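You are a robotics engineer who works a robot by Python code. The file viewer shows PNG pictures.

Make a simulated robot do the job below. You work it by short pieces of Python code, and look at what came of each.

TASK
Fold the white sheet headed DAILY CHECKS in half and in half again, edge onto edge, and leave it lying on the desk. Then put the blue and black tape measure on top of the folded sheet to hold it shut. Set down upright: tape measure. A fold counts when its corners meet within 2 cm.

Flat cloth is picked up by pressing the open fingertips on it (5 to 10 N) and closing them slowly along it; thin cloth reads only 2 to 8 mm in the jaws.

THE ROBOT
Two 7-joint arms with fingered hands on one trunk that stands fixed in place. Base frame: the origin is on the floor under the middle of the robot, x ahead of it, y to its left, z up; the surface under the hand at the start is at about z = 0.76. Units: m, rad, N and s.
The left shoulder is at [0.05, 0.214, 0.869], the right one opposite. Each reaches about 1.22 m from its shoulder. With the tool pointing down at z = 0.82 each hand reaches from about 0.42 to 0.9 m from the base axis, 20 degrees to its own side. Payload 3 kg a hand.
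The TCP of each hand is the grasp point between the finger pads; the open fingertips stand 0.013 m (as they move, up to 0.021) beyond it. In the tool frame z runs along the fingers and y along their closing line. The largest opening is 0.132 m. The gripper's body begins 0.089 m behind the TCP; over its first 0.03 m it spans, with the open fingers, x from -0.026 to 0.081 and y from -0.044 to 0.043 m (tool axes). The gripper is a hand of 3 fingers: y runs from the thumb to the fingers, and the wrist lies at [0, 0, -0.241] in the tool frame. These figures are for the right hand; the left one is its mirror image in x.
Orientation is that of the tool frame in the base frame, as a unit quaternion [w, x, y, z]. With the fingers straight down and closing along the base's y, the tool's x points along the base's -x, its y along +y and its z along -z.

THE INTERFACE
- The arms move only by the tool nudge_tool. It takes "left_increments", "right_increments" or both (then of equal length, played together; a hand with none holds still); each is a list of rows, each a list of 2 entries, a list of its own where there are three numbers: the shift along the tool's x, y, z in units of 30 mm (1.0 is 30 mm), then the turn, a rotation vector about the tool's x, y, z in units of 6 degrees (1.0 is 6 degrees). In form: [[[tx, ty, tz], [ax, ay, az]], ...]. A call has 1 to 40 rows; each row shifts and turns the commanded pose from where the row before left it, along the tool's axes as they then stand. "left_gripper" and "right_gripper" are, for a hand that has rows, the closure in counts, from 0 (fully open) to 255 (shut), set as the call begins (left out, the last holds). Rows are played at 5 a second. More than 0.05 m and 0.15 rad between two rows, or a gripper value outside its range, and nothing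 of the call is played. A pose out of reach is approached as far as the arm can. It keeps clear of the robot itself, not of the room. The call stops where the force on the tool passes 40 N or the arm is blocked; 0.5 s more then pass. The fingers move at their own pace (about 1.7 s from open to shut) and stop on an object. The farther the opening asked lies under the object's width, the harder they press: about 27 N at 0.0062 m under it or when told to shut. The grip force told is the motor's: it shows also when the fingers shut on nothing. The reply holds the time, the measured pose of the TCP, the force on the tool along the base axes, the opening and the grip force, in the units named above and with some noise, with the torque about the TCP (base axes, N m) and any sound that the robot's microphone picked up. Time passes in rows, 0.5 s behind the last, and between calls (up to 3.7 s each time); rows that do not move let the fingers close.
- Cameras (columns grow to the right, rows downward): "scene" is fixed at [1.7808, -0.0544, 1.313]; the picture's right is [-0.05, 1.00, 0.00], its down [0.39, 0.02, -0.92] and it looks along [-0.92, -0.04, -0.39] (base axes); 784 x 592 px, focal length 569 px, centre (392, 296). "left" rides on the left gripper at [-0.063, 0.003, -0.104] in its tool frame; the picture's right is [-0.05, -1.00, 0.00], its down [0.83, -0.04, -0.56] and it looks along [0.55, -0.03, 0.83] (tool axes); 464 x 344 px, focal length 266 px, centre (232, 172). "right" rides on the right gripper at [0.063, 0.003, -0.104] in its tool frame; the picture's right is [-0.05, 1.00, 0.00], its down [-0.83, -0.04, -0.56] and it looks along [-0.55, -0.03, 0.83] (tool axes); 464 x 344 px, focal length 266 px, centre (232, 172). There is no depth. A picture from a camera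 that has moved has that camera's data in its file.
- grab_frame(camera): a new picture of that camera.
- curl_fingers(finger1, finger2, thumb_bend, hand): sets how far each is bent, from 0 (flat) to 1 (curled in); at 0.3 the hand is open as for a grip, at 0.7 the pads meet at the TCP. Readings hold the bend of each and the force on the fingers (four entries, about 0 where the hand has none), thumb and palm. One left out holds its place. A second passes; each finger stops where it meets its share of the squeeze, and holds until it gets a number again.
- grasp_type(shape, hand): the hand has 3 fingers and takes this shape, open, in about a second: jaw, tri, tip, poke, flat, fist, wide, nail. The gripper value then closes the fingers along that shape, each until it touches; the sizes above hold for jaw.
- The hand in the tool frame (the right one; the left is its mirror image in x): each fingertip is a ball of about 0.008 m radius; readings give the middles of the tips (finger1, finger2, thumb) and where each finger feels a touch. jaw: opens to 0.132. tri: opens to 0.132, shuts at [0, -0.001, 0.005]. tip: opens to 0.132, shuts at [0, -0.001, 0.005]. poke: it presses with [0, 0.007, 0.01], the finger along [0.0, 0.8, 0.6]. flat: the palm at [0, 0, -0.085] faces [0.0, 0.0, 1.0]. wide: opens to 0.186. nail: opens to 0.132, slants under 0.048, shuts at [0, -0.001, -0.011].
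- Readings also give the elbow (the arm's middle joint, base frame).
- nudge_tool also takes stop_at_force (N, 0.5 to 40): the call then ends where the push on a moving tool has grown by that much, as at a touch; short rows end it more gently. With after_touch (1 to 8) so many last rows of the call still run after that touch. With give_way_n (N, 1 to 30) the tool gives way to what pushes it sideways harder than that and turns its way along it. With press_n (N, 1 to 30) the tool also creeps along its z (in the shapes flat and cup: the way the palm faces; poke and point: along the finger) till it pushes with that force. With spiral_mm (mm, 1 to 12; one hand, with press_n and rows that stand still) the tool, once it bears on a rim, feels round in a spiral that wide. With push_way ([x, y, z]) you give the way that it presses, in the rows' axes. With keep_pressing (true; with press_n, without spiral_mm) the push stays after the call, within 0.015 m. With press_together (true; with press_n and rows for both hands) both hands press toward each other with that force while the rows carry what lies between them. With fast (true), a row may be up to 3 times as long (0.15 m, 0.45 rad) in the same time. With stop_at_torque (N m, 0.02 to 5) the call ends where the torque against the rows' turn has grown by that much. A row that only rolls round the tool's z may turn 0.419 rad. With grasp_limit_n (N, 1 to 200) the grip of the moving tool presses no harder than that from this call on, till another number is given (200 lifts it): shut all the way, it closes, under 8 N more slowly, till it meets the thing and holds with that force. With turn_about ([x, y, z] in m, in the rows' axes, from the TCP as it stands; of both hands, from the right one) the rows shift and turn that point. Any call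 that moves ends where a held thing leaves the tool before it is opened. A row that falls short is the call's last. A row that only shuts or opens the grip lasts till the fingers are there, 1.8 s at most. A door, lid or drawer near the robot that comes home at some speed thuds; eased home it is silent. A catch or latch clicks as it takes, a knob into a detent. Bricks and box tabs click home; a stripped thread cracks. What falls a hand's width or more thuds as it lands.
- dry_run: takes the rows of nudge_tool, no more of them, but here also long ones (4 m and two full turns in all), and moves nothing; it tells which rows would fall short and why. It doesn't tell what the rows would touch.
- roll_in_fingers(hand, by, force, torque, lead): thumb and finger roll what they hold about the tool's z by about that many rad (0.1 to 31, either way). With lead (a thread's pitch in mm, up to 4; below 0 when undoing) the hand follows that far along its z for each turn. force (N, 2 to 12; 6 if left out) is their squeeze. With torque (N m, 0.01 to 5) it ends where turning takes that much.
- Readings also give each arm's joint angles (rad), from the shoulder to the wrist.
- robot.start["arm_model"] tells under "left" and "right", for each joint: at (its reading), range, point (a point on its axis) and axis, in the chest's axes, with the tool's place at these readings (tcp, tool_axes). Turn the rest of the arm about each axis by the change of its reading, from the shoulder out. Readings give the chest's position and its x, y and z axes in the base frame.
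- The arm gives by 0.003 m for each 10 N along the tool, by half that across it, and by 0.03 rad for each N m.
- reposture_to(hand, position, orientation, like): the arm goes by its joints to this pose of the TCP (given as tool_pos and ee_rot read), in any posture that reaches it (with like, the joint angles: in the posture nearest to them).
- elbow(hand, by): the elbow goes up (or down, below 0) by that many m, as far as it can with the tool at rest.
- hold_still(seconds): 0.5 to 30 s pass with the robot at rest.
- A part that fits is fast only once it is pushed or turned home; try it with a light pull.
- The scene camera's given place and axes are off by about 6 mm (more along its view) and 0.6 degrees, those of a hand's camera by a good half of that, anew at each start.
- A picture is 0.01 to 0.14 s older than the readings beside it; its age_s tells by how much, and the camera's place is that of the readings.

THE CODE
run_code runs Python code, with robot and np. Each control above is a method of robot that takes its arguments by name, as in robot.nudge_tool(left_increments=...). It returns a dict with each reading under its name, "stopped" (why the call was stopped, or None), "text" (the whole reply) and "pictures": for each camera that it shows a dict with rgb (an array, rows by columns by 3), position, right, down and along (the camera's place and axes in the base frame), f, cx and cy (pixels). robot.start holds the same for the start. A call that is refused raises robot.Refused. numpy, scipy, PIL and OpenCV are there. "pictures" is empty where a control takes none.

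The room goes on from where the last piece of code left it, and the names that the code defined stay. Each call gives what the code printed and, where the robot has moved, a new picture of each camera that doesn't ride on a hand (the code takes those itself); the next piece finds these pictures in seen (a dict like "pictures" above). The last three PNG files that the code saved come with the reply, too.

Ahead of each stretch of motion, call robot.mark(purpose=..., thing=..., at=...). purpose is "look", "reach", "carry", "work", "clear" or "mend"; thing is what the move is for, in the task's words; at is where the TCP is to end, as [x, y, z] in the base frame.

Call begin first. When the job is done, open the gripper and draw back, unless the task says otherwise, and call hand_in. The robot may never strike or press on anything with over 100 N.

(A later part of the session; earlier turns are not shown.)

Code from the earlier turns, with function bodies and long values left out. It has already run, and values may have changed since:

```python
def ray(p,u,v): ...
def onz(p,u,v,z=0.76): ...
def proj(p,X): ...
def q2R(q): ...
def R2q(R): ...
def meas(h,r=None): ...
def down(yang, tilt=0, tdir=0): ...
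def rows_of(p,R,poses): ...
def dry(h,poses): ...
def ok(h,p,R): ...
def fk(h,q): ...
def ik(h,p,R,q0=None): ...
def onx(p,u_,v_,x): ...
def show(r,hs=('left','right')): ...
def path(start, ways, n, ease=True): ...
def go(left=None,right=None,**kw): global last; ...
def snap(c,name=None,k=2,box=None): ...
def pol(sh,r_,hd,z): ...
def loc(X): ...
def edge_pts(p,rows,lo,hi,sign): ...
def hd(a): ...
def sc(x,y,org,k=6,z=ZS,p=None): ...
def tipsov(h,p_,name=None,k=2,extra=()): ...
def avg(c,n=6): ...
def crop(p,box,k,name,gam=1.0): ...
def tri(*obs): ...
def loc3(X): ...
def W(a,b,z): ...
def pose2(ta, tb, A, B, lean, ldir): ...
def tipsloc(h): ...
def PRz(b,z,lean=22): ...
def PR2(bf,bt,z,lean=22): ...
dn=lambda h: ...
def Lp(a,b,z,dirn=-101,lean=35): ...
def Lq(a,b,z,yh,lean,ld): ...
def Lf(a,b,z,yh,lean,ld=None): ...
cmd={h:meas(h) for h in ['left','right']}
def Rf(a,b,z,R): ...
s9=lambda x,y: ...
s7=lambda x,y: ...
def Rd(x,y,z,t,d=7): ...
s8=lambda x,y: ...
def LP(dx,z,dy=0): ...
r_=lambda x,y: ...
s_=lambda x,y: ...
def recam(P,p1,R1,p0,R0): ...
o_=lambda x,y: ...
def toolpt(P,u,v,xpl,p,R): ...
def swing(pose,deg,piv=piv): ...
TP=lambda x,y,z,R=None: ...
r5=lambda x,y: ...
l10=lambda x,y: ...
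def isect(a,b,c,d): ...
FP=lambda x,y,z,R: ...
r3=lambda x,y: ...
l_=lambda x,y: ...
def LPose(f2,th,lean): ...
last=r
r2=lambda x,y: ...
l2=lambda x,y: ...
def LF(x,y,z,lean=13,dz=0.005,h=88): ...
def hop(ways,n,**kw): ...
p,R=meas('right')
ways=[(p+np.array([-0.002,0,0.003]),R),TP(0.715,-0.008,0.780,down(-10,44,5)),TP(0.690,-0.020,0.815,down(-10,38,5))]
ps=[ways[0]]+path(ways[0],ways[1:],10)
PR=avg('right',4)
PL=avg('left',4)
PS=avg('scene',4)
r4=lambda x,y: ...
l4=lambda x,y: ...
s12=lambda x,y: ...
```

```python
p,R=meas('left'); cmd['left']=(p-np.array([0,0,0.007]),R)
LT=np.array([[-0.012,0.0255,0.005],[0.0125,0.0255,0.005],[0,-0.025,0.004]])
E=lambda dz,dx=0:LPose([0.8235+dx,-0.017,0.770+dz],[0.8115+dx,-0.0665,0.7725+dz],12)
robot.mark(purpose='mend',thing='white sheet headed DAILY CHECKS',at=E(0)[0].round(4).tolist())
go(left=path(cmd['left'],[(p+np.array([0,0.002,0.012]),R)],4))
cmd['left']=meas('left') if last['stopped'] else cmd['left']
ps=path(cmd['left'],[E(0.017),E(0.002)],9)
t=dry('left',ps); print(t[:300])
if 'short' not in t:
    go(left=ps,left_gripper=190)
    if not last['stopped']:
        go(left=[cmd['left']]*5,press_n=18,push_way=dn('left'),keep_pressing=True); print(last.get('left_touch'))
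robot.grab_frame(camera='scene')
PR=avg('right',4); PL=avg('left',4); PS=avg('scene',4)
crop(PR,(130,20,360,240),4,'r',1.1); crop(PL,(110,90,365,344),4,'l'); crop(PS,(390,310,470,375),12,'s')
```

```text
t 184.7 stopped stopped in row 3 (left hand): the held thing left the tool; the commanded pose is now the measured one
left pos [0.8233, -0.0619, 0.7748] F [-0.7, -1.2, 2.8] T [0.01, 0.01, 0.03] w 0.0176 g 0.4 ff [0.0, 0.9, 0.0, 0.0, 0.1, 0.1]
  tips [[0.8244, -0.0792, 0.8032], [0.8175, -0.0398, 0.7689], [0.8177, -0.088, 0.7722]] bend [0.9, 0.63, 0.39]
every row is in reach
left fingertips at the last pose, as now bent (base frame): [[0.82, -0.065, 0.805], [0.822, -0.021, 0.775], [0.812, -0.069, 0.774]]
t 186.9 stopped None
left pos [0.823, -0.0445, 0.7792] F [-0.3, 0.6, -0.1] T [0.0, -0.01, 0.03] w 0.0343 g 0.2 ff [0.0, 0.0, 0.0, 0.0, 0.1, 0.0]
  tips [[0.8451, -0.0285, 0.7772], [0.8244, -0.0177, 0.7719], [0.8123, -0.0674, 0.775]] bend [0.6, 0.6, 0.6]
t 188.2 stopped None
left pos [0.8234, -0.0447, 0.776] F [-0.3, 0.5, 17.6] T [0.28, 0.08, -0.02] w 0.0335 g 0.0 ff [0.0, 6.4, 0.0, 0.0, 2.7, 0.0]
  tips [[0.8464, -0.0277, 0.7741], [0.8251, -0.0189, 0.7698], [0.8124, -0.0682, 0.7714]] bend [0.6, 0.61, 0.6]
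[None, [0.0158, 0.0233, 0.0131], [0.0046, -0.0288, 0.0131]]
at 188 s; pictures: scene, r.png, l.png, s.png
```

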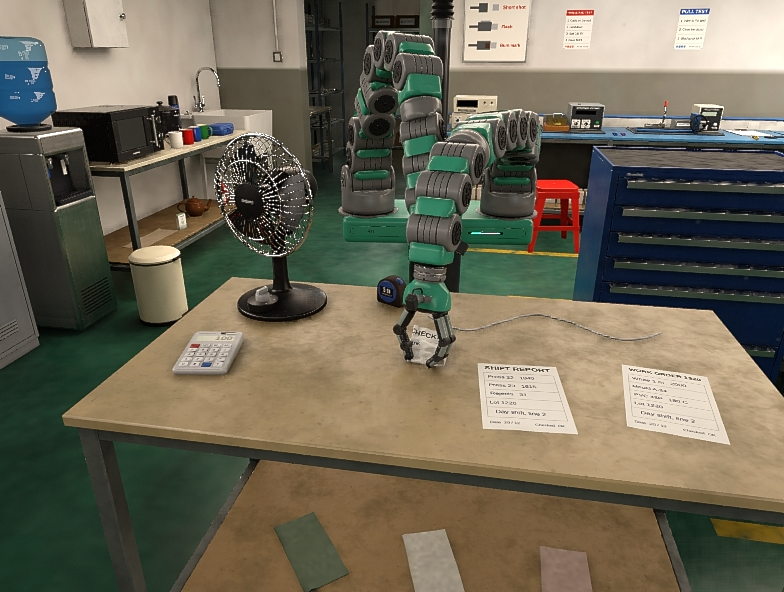

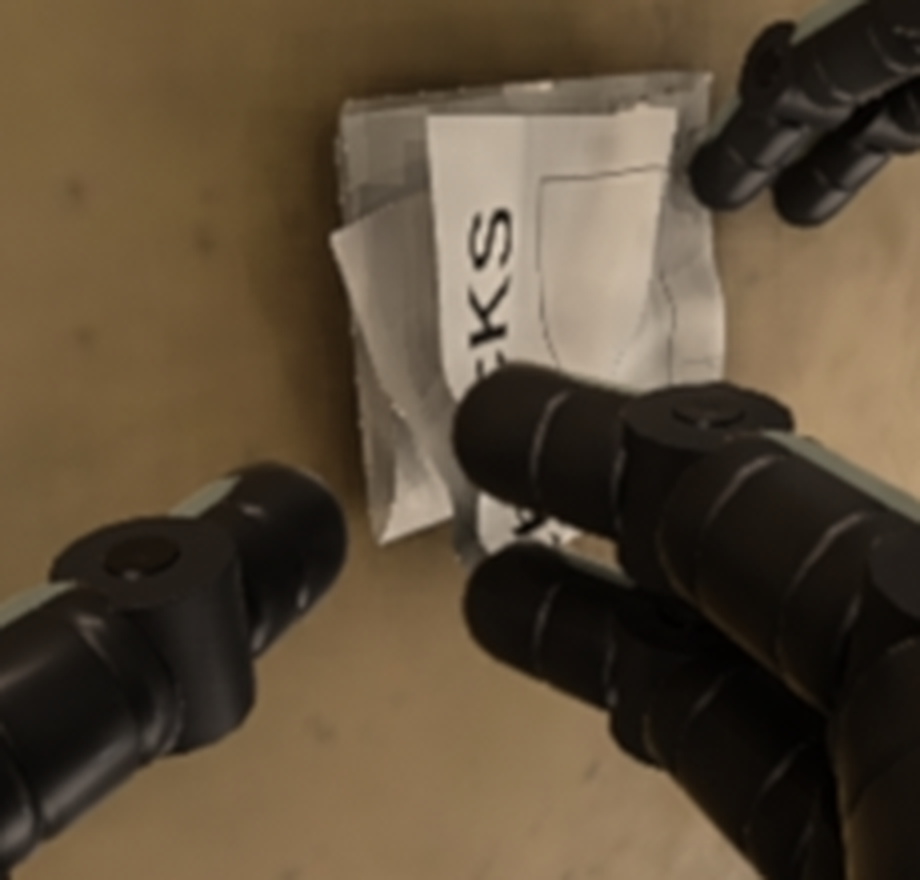

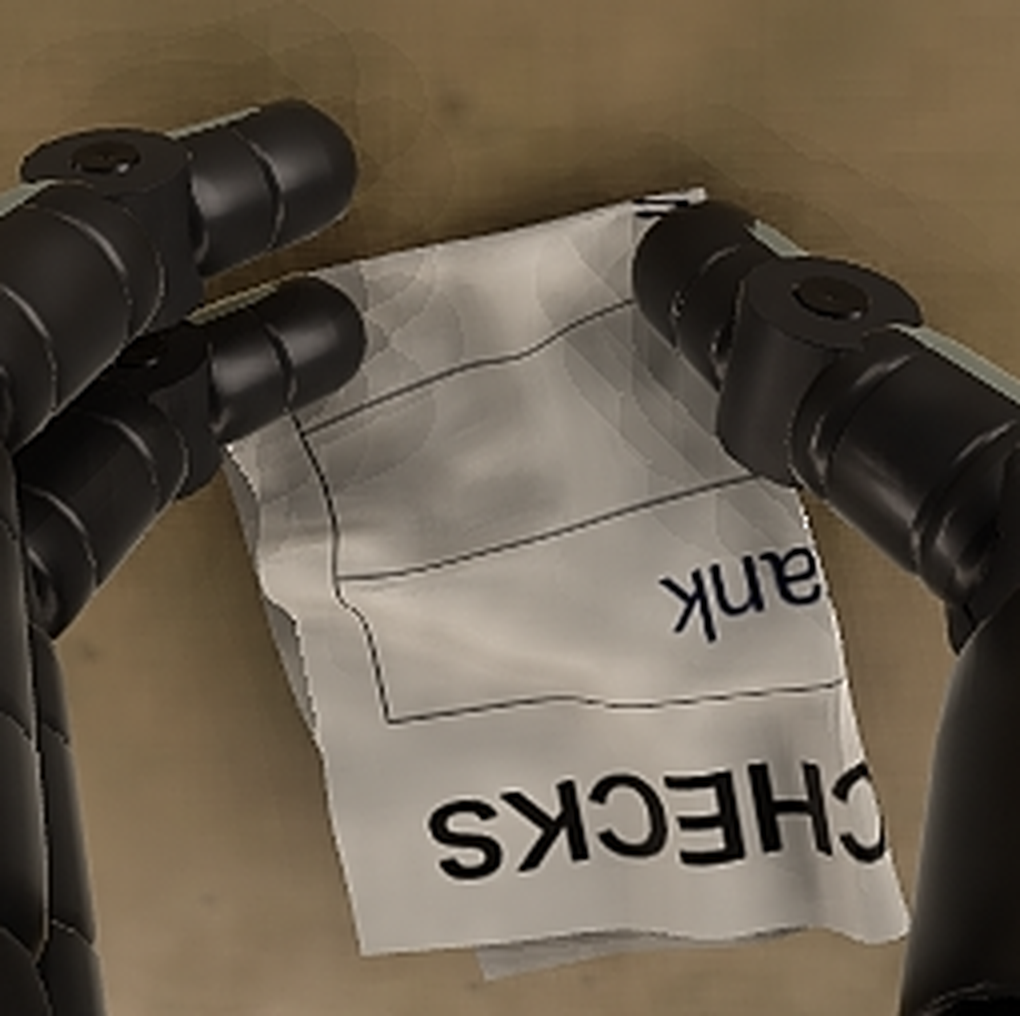

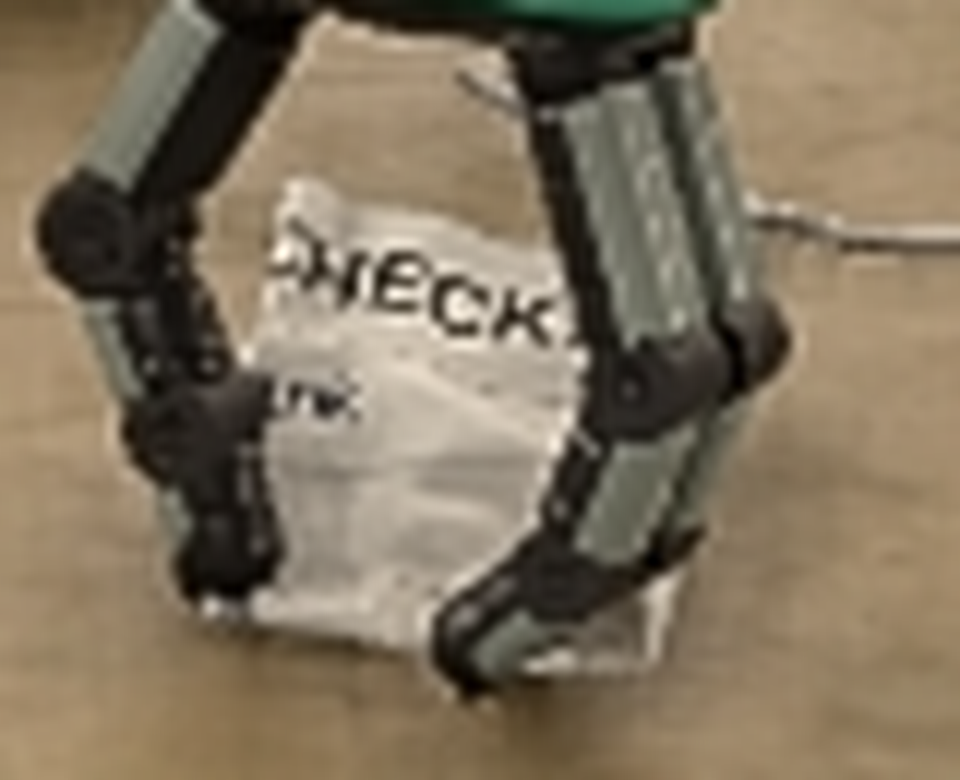

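```python
r4=lambda x,y:(PR,130+x/4,20+y/4); l4=lambda x,y:(PL,110+x/4,90+y/4); s12=lambda x,y:(PS,390+x/12,310+y/12)
print('outer',tri(r4(427,116),l4(361,954)))
print('inner',tri(r4(330,235),l4(486,981)))
print('hc',tri(r4(468,562),l4(893,940)),tri(l4(893,940),s12(295,180)))
print('table corner',tri(r4(543,178),l4(389,721)))
print('S',tri(r4(492,235),l4(465,838)))
print('ridge',tri(r4(667,168),l4(337,578)),'edge',tri(r4(677,112),l4(258,570)))
for z in (0.762,0.767,0.772):
    print(z,[onz(*r4(*xy),z).round(4)[:2].tolist() for xy in ((345,100),(338,125),(380,545),(712,73))],[onz(*l4(*xy),z).round(4)[:2].tolist() for xy in ((705,188),(310,272),(228,448))])
```

```text
outer (array([0.7431, 0.0125, 0.7831]), [array([-0.7,  3.4]), array([-3.2,  0.5])])
inner (array([0.7253, 0.0011, 0.778 ]), [array([-0.3,  3.2]), array([-2.9,  0.1])])
hc (array([ 0.7278, -0.0556,  0.7896]), [array([1.1, 5.7]), array([-8. , -2.1])]) (array([ 0.7483, -0.0594,  0.8072]), [array([-0.4,  0.2]), array([-0.1, -0. ])])
table corner (array([ 0.7714, -0.0044,  0.7733]), [array([-0.6,  3.1]), array([-3.6,  0.3])])
S (array([ 0.7536, -0.0082,  0.7793]), [array([-0.4,  3.1]), array([-3.5,  0.2])])
ridge (array([ 0.7973, -0.0103,  0.7771]), [array([-0.8,  2.7]), array([-3.7,  0.4])]) edge (array([ 0.802 , -0.0016,  0.7767]), [array([-0.8,  2.4]), array([-3.2,  0.4])])
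0.762 [[0.7445, 0.0177], [0.7421, 0.0147], [0.7279, -0.0555], [0.8307, 0.0008]] [[0.8209, -0.0727], [0.8308, -0.0231], [0.8129, -0.0012]]
0.767 [[0.7413, 0.0182], [0.739, 0.0152], [0.7252, -0.0528], [0.8248, 0.0018]] [[0.8224, -0.0723], [0.832, -0.0247], [0.8148, -0.0036]]
0.772 [[0.7381, 0.0186], [0.7358, 0.0157], [0.7225, -0.05], [0.8188, 0.0028]] [[0.8239, -0.0719], [0.8331, -0.0262], [0.8166, -0.006]]
at 188 s; pictures: none, as the robot has not moved
```

```python
def match(lpt,curve):
    best=None
    for a,b in zip(curve[:-1],curve[1:]):
        for s in np.linspace(0,1,21):
            q=np.array(a)*(1-s)+np.array(b)*s
            X,e=tri(r4(q[0]-3,q[1]+13),l4(lpt[0]-12,lpt[1]))   # allow for the constant offset between the cameras
            err=np.abs(e).sum()
            if best is None or err<best[0]: best=(err,X.round(4),q.round())
    return best
outer=[(427,116),(432,200),(436,300),(440,370),(455,400),(470,450),(478,500),(480,545),(490,560)]
inner=[(330,235),(350,300),(372,370),(410,425),(440,470),(455,510),(455,545),(468,562)]
for pt in ((361,954),(480,945),(600,932),(700,940),(790,928),(860,942)): print('outer',pt,match(pt,outer))
for pt in ((486,981),(550,968),(610,955)): print('inner',pt,match(pt,inner))
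for q in inner: print(q,[onz(*r4(*q),z).round(4)[:2].tolist() for z in (0.778,0.785,0.795)])
print(last['left_elbow'],last['right_elbow'])
```

```text
outer (361, 954) (np.float64(0.5), array([0.7431, 0.0125, 0.7829]), array([427., 116.]))
outer (480, 945) (np.float64(0.2), array([ 0.7389, -0.0041,  0.7835]), array([434., 240.]))
outer (600, 932) (np.float64(0.4), array([ 0.7349, -0.0205,  0.7837]), array([439., 352.]))
outer (700, 940) (np.float64(0.2), array([ 0.7333, -0.034 ,  0.7881]), array([467., 440.]))
outer (790, 928) (np.float64(0.0), array([ 0.7318, -0.0458,  0.7889]), array([478., 509.]))
outer (860, 942) (np.float64(0.2), array([ 0.7297, -0.0536,  0.7918]), array([490., 560.]))
inner (486, 981) (np.float64(0.2), array([0.7251, 0.0012, 0.7777]), array([330., 235.]))
inner (550, 968) (np.float64(0.2), array([ 0.7249, -0.0091,  0.7786]), array([351., 304.]))
inner (610, 955) (np.float64(0.2), array([ 0.7248, -0.0186,  0.7794]), array([370., 363.]))
(330, 235) [[0.726, 0.0027], [0.7219, 0.0042], [0.7161, 0.0062]]
(350, 300) [[0.7263, -0.0072], [0.7222, -0.0053], [0.7164, -0.0025]]
(372, 370) [[0.7268, -0.0186], [0.7227, -0.0162], [0.7168, -0.0126]]
(410, 425) [[0.731, -0.0299], [0.7267, -0.0269], [0.7205, -0.0225]]
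(440, 470) [[0.7345, -0.0398], [0.7301, -0.0362], [0.7236, -0.0312]]
(455, 510) [[0.7355, -0.048], [0.731, -0.0441], [0.7245, -0.0384]]
(455, 545) [[0.7337, -0.0542], [0.7293, -0.0499], [0.7229, -0.0439]]
(468, 562) [[0.7355, -0.0586], [0.731, -0.0542], [0.7245, -0.0478]]
[0.5502, 0.0704, 1.1444] [0.4037, -0.0629, 1.2699]
at 188 s; pictures: none, as the robot has not moved
```

```python
TH=np.array([0,-0.0195,0.0045]); Rg=down(-4,52,-2)
ways=[TP(0.695,-0.019,0.785,down(-6,48,0)),TP(0.710,-0.018,0.7722,Rg),TP(0.722,-0.018,0.7742,Rg),TP(0.730,-0.018,0.778,Rg),TP(0.742,-0.018,0.7785,Rg)]
ps=path(cmd['right'],ways[:2],8)+path(ways[1],ways[2:],9)
t=dry('right',ps); print(t[:400])
if 'short' not in t:
    robot.mark(purpose='mend',thing='white sheet headed DAILY CHECKS',at=ways[-1][0].round(4).tolist())
    go(right=ps,right_gripper=212); show(last,['left'])
    robot.grab_frame(camera='scene')
    PR=avg('right',4); PL=avg('left',4); PS=avg('scene',4)
    crop(PR,(100,20,360,260),4,'r',1.1); crop(PL,(110,90,365,344),4,'l')
```

```text
every row is in reach
right fingertips at the last pose, as now bent (base frame): [[0.764, -0.006, 0.804], [0.763, -0.03, 0.803], [0.745, -0.017, 0.781]]
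t 192.1 stopped None
right pos [0.7476, -0.0195, 0.7962] F [-1.2, 0.2, 0.0] T [0.0, -0.01, -0.02] w 0.022 g 0.1 ff [0.0, 0.0, 0.0, 0.0, 0.1, 0.1]
  tips [[0.7645, -0.0096, 0.8085], [0.7623, -0.0327, 0.8077], [0.7387, -0.0183, 0.7782]] bend [0.63, 0.63, 0.63]
t 192.1 stopped None
left pos [0.8247, -0.044, 0.7764] F [-1.7, -0.2, 20.0] T [0.47, 0.07, 0.06] w 0.0337 g 0.1 ff [0.0, 10.1, 0.0, 0.0, 0.1, 0.0]
  tips [[0.8477, -0.027, 0.7746], [0.8265, -0.0167, 0.7695], [0.8137, -0.0675, 0.7717]] bend [0.6, 0.6, 0.6]
at 192 s; pictures: scene, r.png, l.png
```

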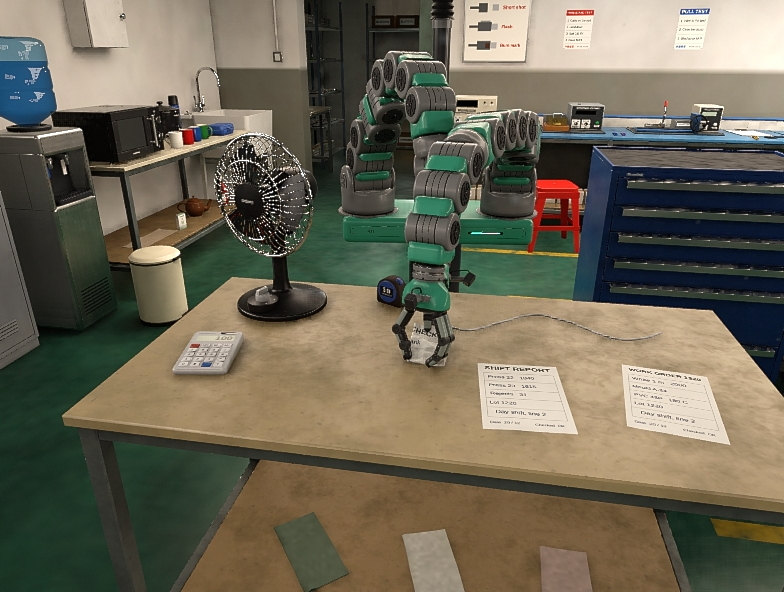

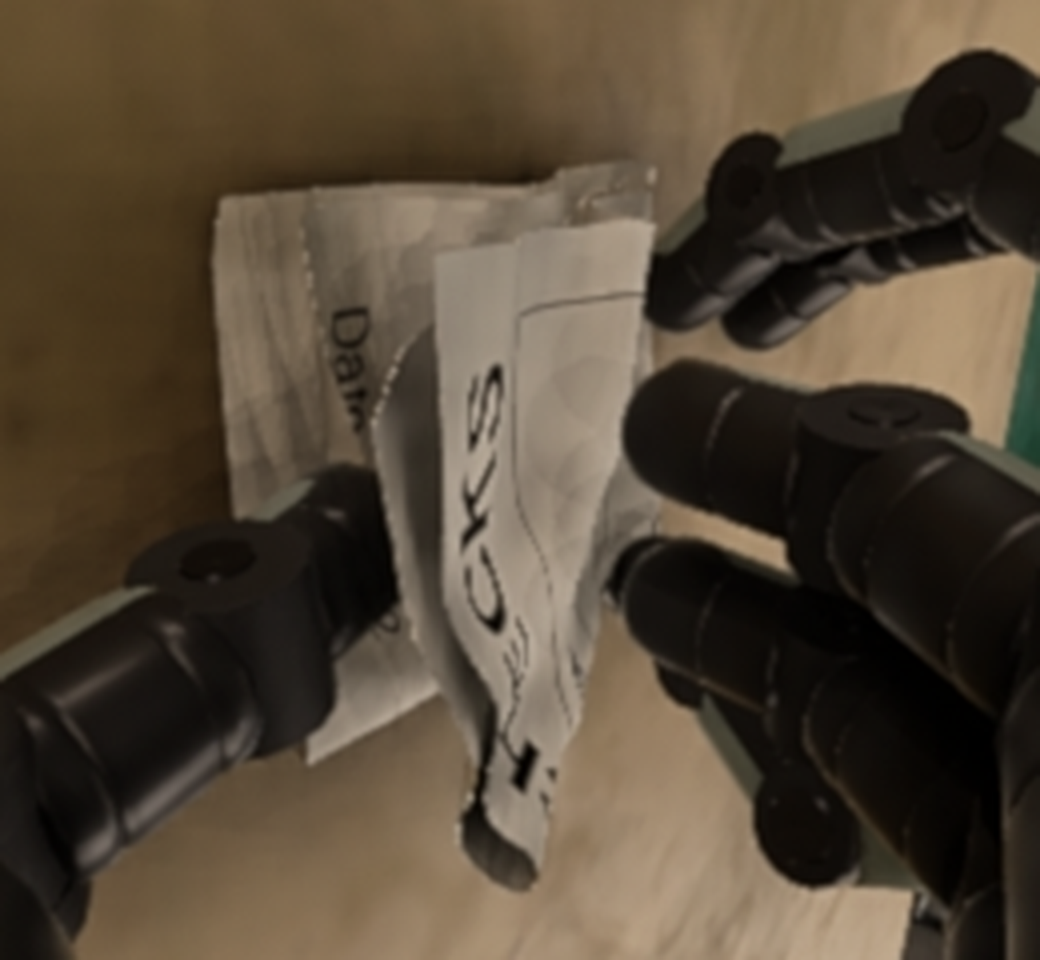

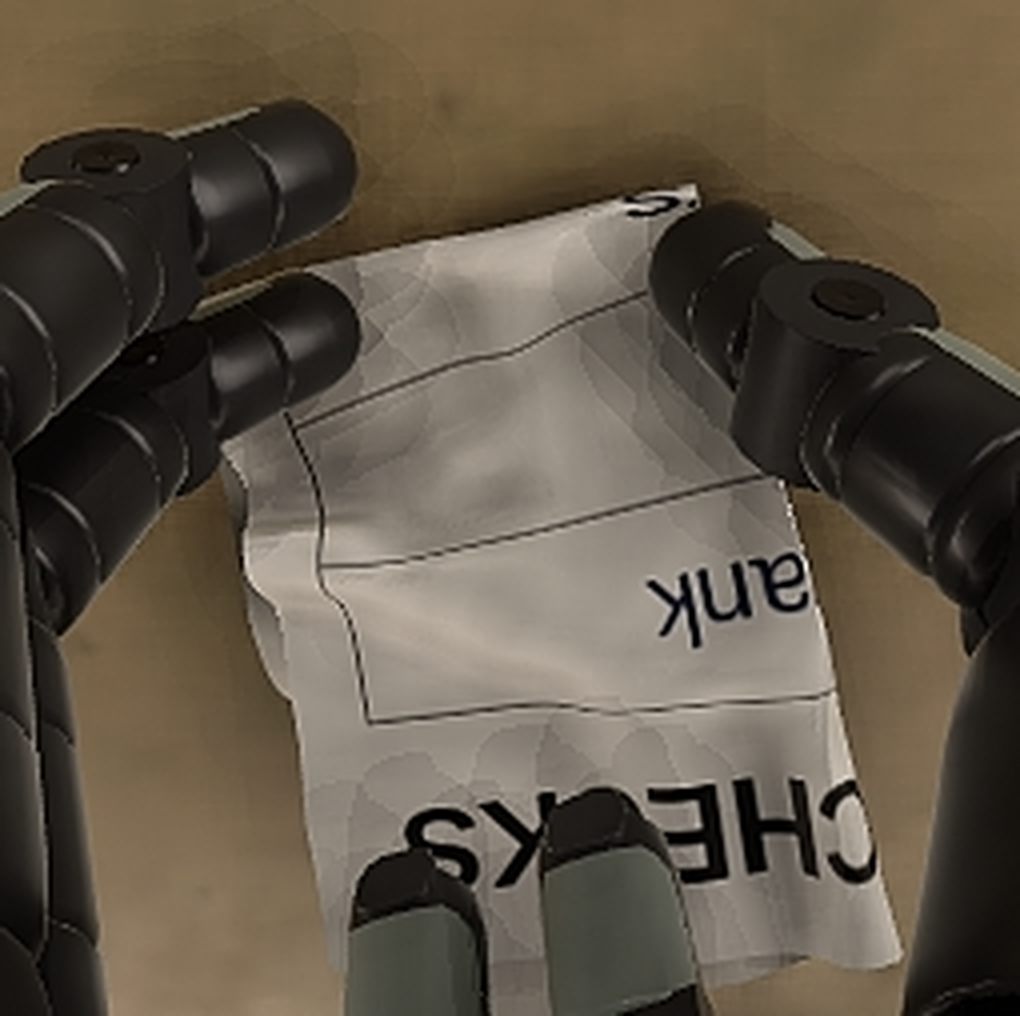

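```python
r4=lambda x,y:(PR,100+x/4,20+y/4); l4=lambda x,y:(PL,110+x/4,90+y/4)
print('outer',tri(r4(436,254),l4(333,972)))
print('S',tri(r4(482,395),l4(440,845)),'table',tri(r4(520,317),l4(369,722)))
print('hc',tri(r4(528,888),l4(898,962)))
for z in (0.78,0.785,0.79,0.795): print(z,'inner',onz(*r4(372,425),z).round(4),onz(*r4(398,590),z).round(4),onz(*r4(470,760),z).round(4),'L',onz(*l4(720,985),z).round(4))
for z in (0.762,0.767): print(z,'foot',onz(*r4(220,198),z).round(4),onz(*r4(305,765),z).round(4),'hinge',onz(*r4(655,165),z).round(4))
crop(PR,(175,75,250,200),8,'r',1.0)
```

```text
outer (array([0.7463, 0.0128, 0.7893]), [array([-1.,  4.]), array([-2.9,  0.1])])
S (array([ 0.7561, -0.0075,  0.7836]), [array([-0.5,  3.1]), array([-2.7, -0.3])]) table (array([ 0.7728, -0.0046,  0.7766]), [array([-0.5,  2.1]), array([-2., -0.])])
hc (array([ 0.7339, -0.0597,  0.8006]), [array([-0.1, -0.6]), array([0.7, 0.5])])
0.78 inner [ 0.7423 -0.0043  0.78  ] [ 0.7408 -0.0257  0.78  ] [ 0.747  -0.0593  0.78  ] L [ 0.7111 -0.0334  0.78  ]
0.785 inner [ 0.7381 -0.0013  0.785 ] [ 0.7367 -0.0215  0.785 ] [ 0.7425 -0.0531  0.785 ] L [ 0.7178 -0.0347  0.785 ]
0.79 inner [0.7339 0.0017 0.79  ] [ 0.7326 -0.0172  0.79  ] [ 0.738  -0.0468  0.79  ] L [ 0.7245 -0.0361  0.79  ]
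0.795 inner [0.7297 0.0046 0.795 ] [ 0.7285 -0.013   0.795 ] [ 0.7335 -0.0406  0.795 ] L [ 0.7311 -0.0375  0.795 ]
0.762 foot [0.7433 0.0185 0.762 ] [ 0.732  -0.0569  0.762 ] hinge [0.8293 0.0002 0.762 ]
0.767 foot [0.7398 0.0198 0.767 ] [ 0.729  -0.0519  0.767 ] hinge [0.8216 0.0024 0.767 ]
at 192 s; pictures: r.png
```

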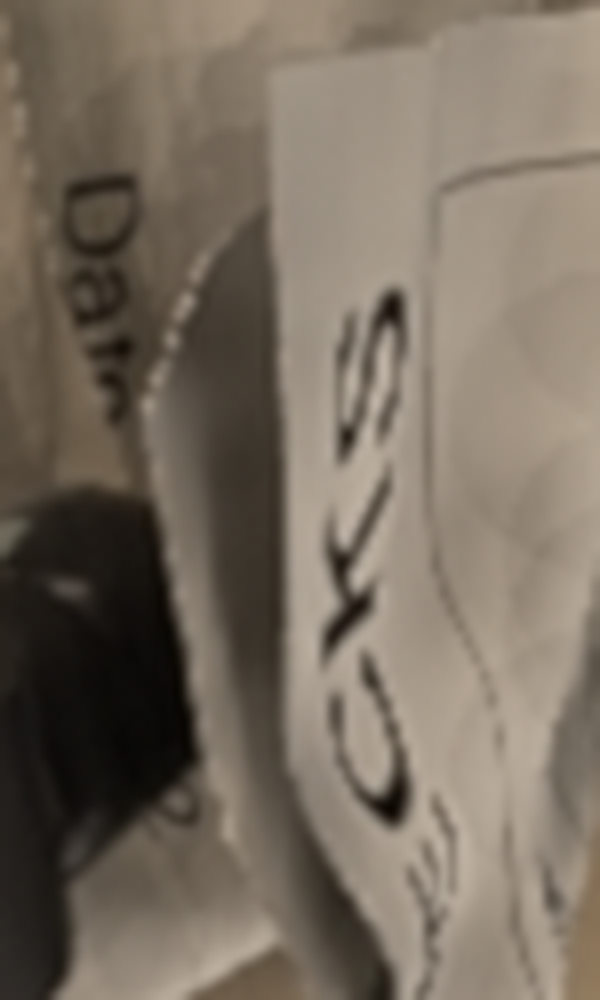

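```python
p,R=cmd['right']; print(p)
G=(np.array([0.7555,-0.019,0.7915]),R)
ps=path(cmd['right'],[G],5)+[G]*3
robot.mark(purpose='mend',thing='white sheet headed DAILY CHECKS',at=G[0].round(4).tolist())
go(right=ps,right_gripper=255,grasp_limit_n=2.5); show(last,['left'])
robot.grab_frame(camera='right')
PR=avg('right',3); crop(PR,(100,20,360,260),4,'r0',1.1)
if not last['stopped']:
    G2=(G[0]+np.array([-0.009,-0.008,0.0]),R)
    go(right=path(cmd['right'],[G2],7)+[G2]*2); show(last,['left']); print(last.get('right_mean force'))
robot.grab_frame(camera='scene')
PR=avg('right',4); PL=avg('left',4); PS=avg('scene',4)
crop(PR,(100,20,360,260),4,'r',1.1); crop(PL,(110,90,365,344),4,'l')
```

```text
[ 0.7504 -0.019   0.7966]
t 194.1 stopped None
right pos [0.7526, -0.0212, 0.7908] F [-0.5, 0.6, -0.6] T [-0.02, 0.01, 0.01] w 0.0 g 2.5 ff [0.0, 0.0, 0.1, 0.1, 0.0, 0.1]
  tips [[0.7613, -0.0097, 0.7917], [0.7592, -0.0333, 0.7892], [0.7513, -0.021, 0.781]] bend [0.71, 0.71, 0.7]
t 194.1 stopped None
left pos [0.8221, -0.0468, 0.7771] F [-2.7, -2.6, 18.2] T [0.47, 0.05, 0.07] w 0.0331 g 0.0 ff [0.0, 9.3, 0.0, 0.1, 0.0, 0.1]
  tips [[0.8451, -0.0298, 0.7753], [0.8244, -0.0197, 0.7712], [0.8112, -0.0703, 0.7724]] bend [0.6, 0.6, 0.6]
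t 196.2 stopped None
right pos [0.7454, -0.0282, 0.7907] F [3.6, 1.4, 0.2] T [0.03, -0.06, 0.08] w 0.0 g 2.0 ff [0.0, 0.1, 0.0, 0.0, 0.0, 0.0]
  tips [[0.7541, -0.0167, 0.7917], [0.7536, -0.0413, 0.7894], [0.7445, -0.0277, 0.7823]] bend [0.71, 0.7, 0.7]
t 196.2 stopped None
left pos [0.8222, -0.0466, 0.7769] F [-3.0, -1.7, 17.7] T [0.44, -0.01, 0.12] w 0.0325 g 0.2 ff [0.0, 8.3, 0.0, 0.0, 0.1, 0.0]
  tips [[0.8452, -0.0296, 0.7751], [0.8245, -0.0195, 0.771], [0.8107, -0.0697, 0.772]] bend [0.6, 0.6, 0.6]
[4.44, 1.59, 0.12]
at 196 s; pictures: scene, r0.png, r.png, l.png
```

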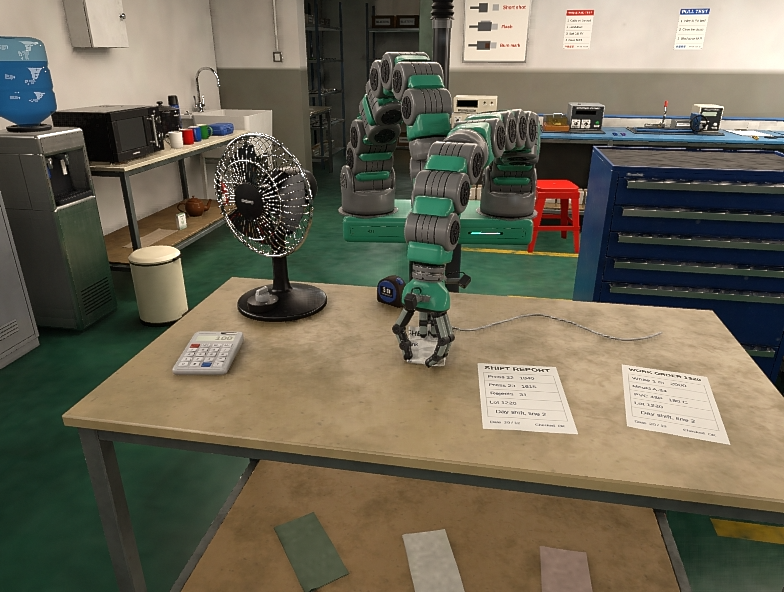

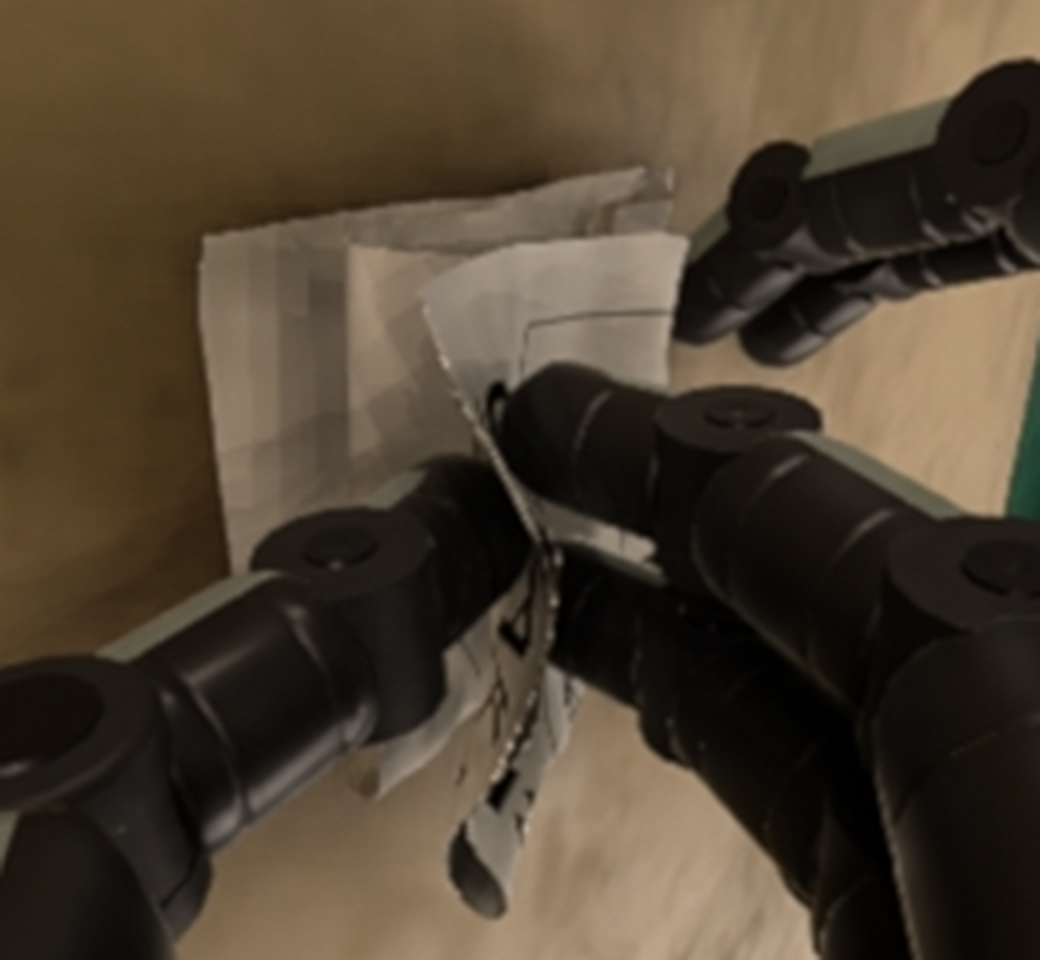

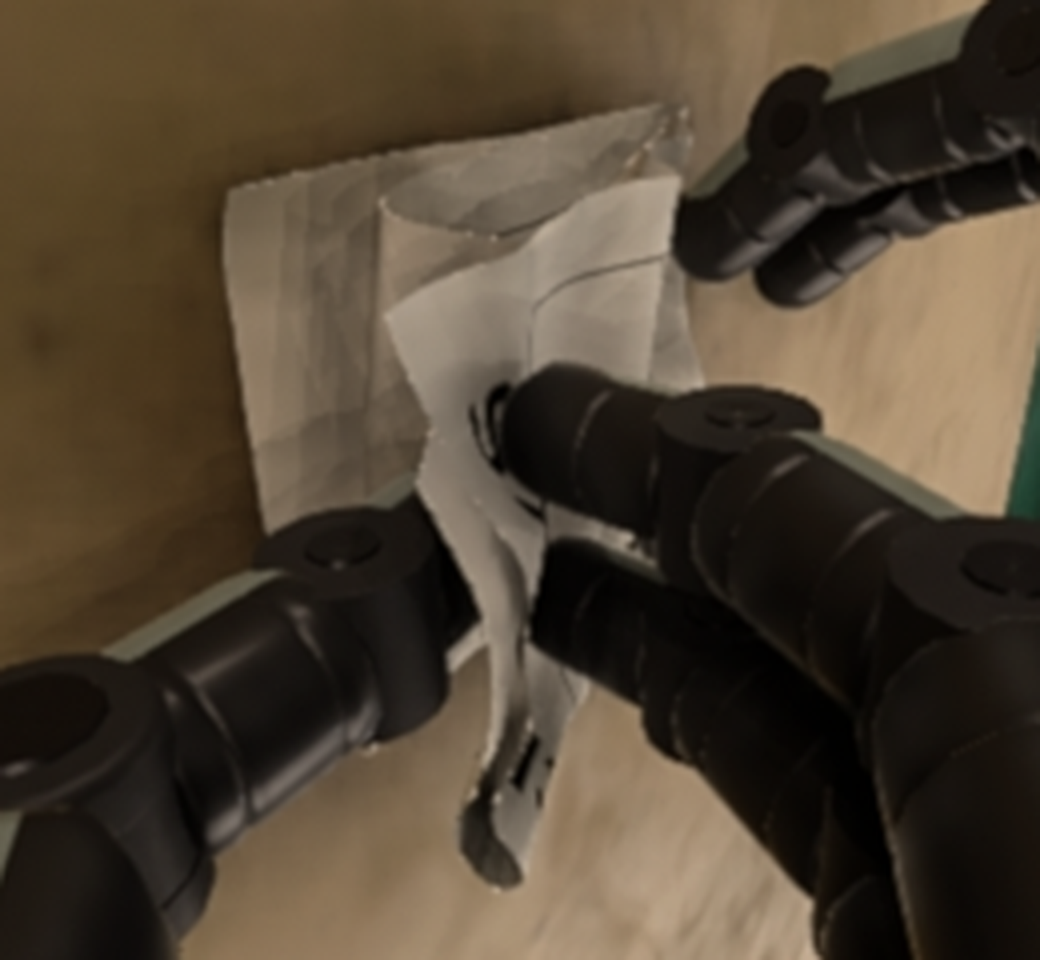

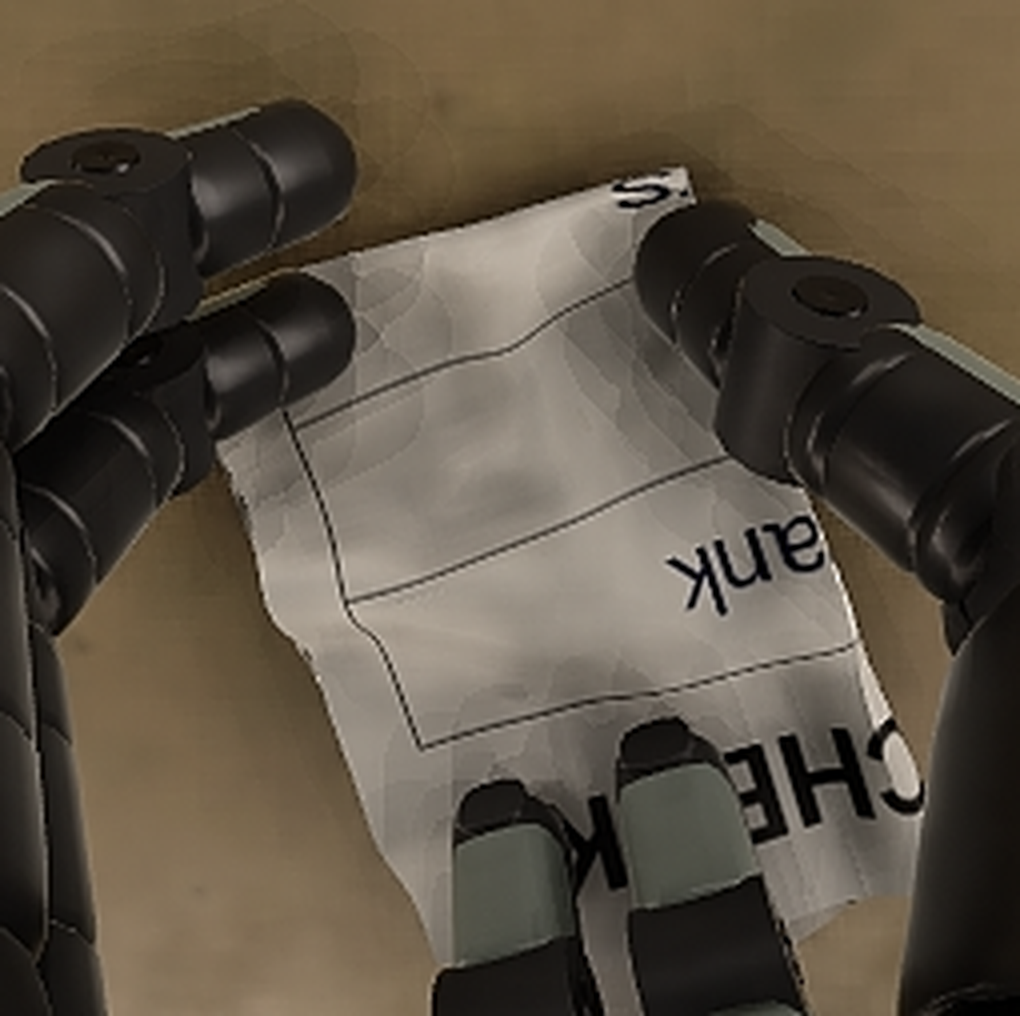

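```python
PR=avg('right',8); PL=avg('left',6); PS=avg('scene',8)
crop(PR,(150,35,290,185),7,'r',0.9); crop(PR,(190,120,270,250),8,'r2',0.8); crop(PL,(180,260,350,344),6,'l',0.9)
```

```text
at 196 s; pictures: r.png, r2.png, l.png
```

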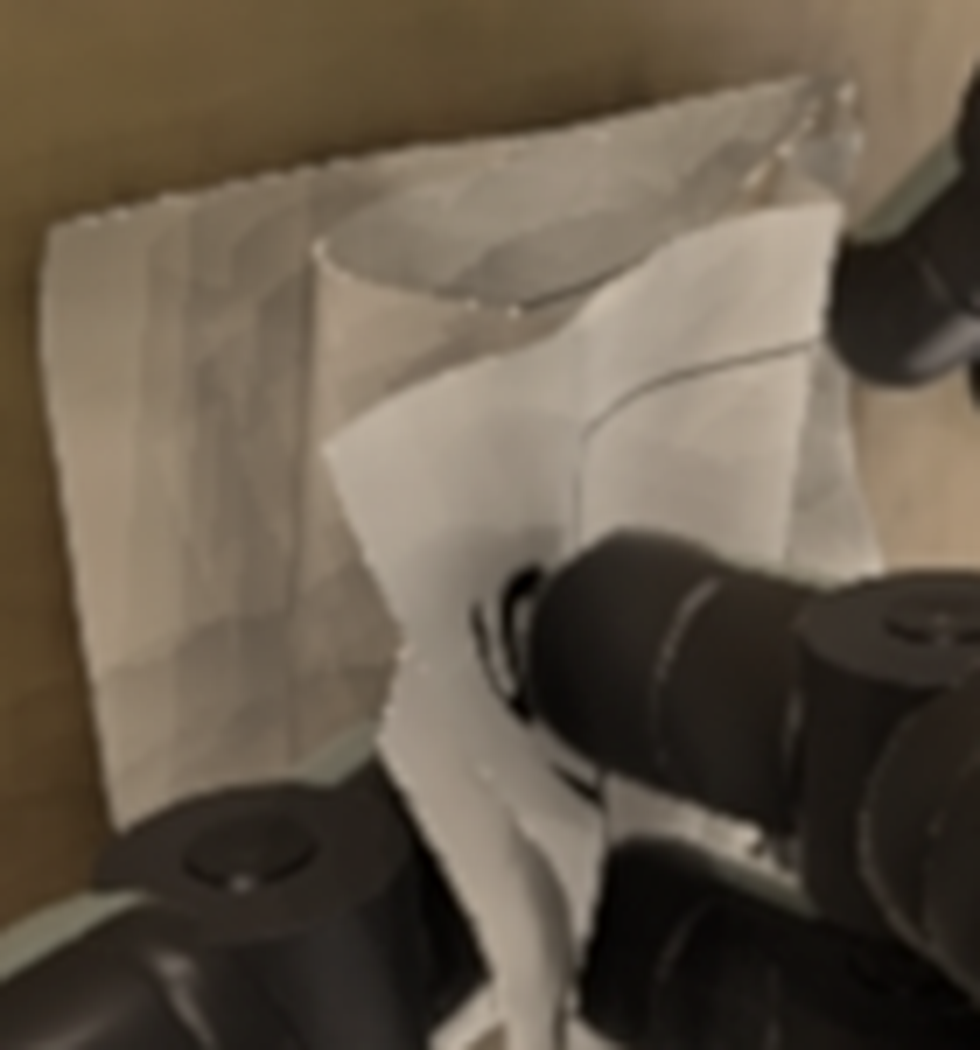

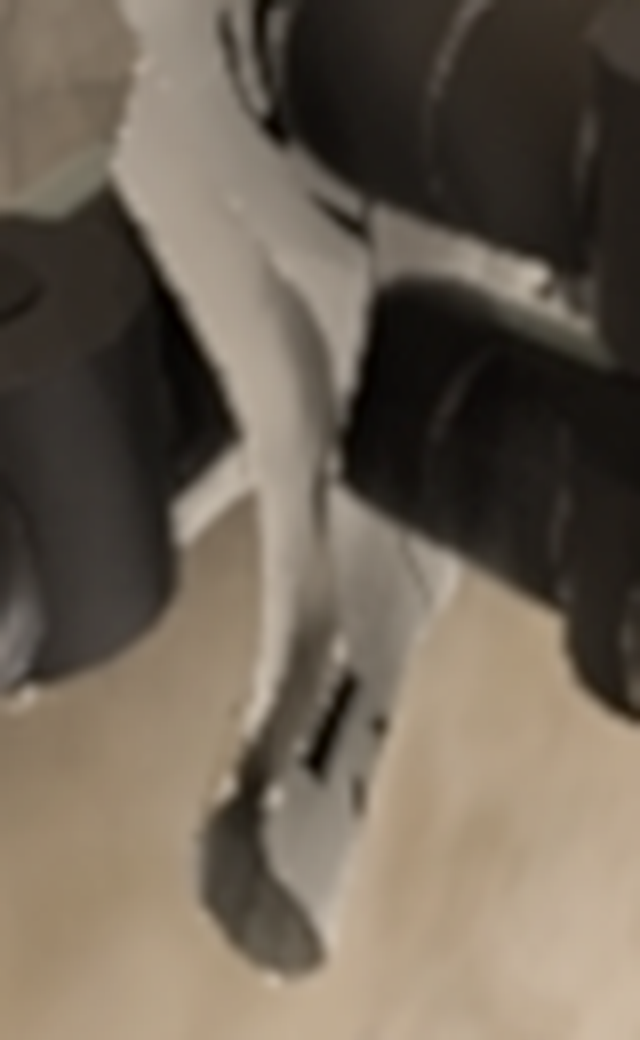

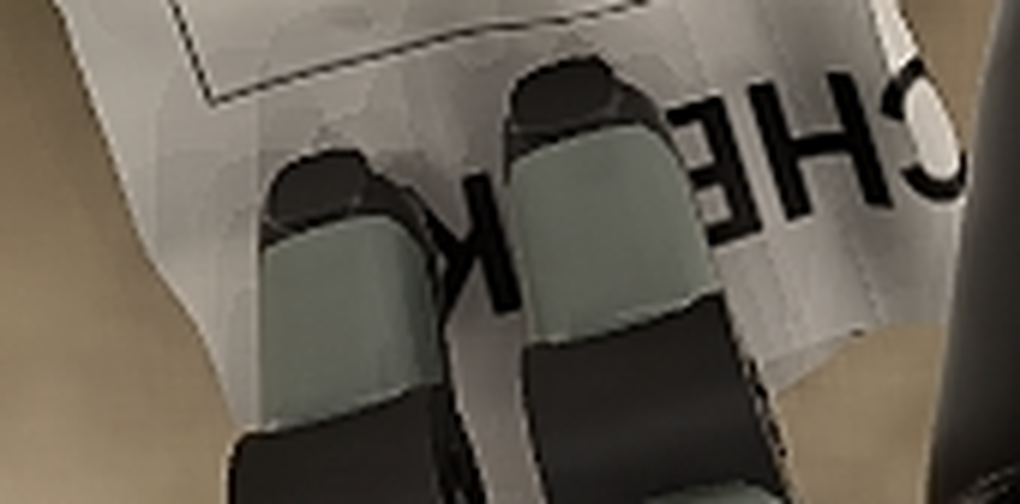

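```python
r7=lambda x,y:(PR,150+x/7,35+y/7)
for z in (0.762,0.77,0.78,0.79): print(z,[onz(*r7(*xy),z).round(4)[:2].tolist() for xy in ((50,228),(318,245),(290,750),(515,308),(720,200),(325,445),(378,742))])
p,R=cmd['right']; print(p)
U=(np.array([0.757,-0.024,0.809]),down(-5,60,-3))
ps=path(cmd['right'],[(p+np.array([0.005,0.002,0.008]),down(-4,55,-2)),U],8)+[U]
t=dry('right',ps); print(t[:300])
if 'short' not in t:
    robot.mark(purpose='mend',thing='white sheet headed DAILY CHECKS',at=U[0].round(4).tolist())
    go(right=ps); show(last,['left'])
    robot.grab_frame(camera='scene')
    PR=avg('right',5); PL=avg('left',4); PS=avg('scene',4)
    crop(PR,(100,20,360,260),4,'r',1.0); crop(PL,(110,90,365,344),4,'l'); crop(PS,(390,310,470,375),12,'s')
```

```text
0.762 [[0.739, 0.0125], [0.76, 0.0058], [0.7479, -0.0272], [0.7793, -0.0042], [0.8076, -0.0035], [0.7571, -0.0072], [0.7566, -0.0309]]
0.77 [[0.7333, 0.0146], [0.7525, 0.0084], [0.7414, -0.0218], [0.7702, -0.0007], [0.7961, -0.0001], [0.7499, -0.0035], [0.7494, -0.0253]]
0.78 [[0.726, 0.0172], [0.7431, 0.0117], [0.7333, -0.0151], [0.7588, 0.0036], [0.7818, 0.0042], [0.7408, 0.0011], [0.7404, -0.0182]]
0.79 [[0.7188, 0.0197], [0.7337, 0.015], [0.7251, -0.0085], [0.7474, 0.0079], [0.7675, 0.0084], [0.7317, 0.0057], [0.7314, -0.0111]]
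[ 0.7465 -0.027   0.7915]
every row is in reach
right fingertips at the last pose, as now bent (base frame): [[0.764, -0.013, 0.811], [0.763, -0.037, 0.81], [0.756, -0.024, 0.801]]
t 198.5 stopped None
right pos [0.7546, -0.0251, 0.808] F [-0.1, 0.5, -0.3] T [-0.01, 0.02, -0.01] w 0.0 g 2.6 ff [0.1, 0.0, 0.0, 0.0, 0.1, 0.0]
  tips [[0.7632, -0.0137, 0.8101], [0.7628, -0.0383, 0.8079], [0.7549, -0.0247, 0.7995]] bend [0.71, 0.71, 0.7]
t 198.5 stopped None
left pos [0.8222, -0.0464, 0.7773] F [-2.1, -1.7, 17.8] T [0.47, 0.01, 0.07] w 0.0315 g 0.0 ff [0.0, 8.6, 0.0, 0.0, 0.0, 0.0]
  tips [[0.8452, -0.0294, 0.7755], [0.8246, -0.0193, 0.7714], [0.8107, -0.0695, 0.7724]] bend [0.6, 0.6, 0.61]
at 199 s; pictures: scene, r.png, l.png, s.png
```

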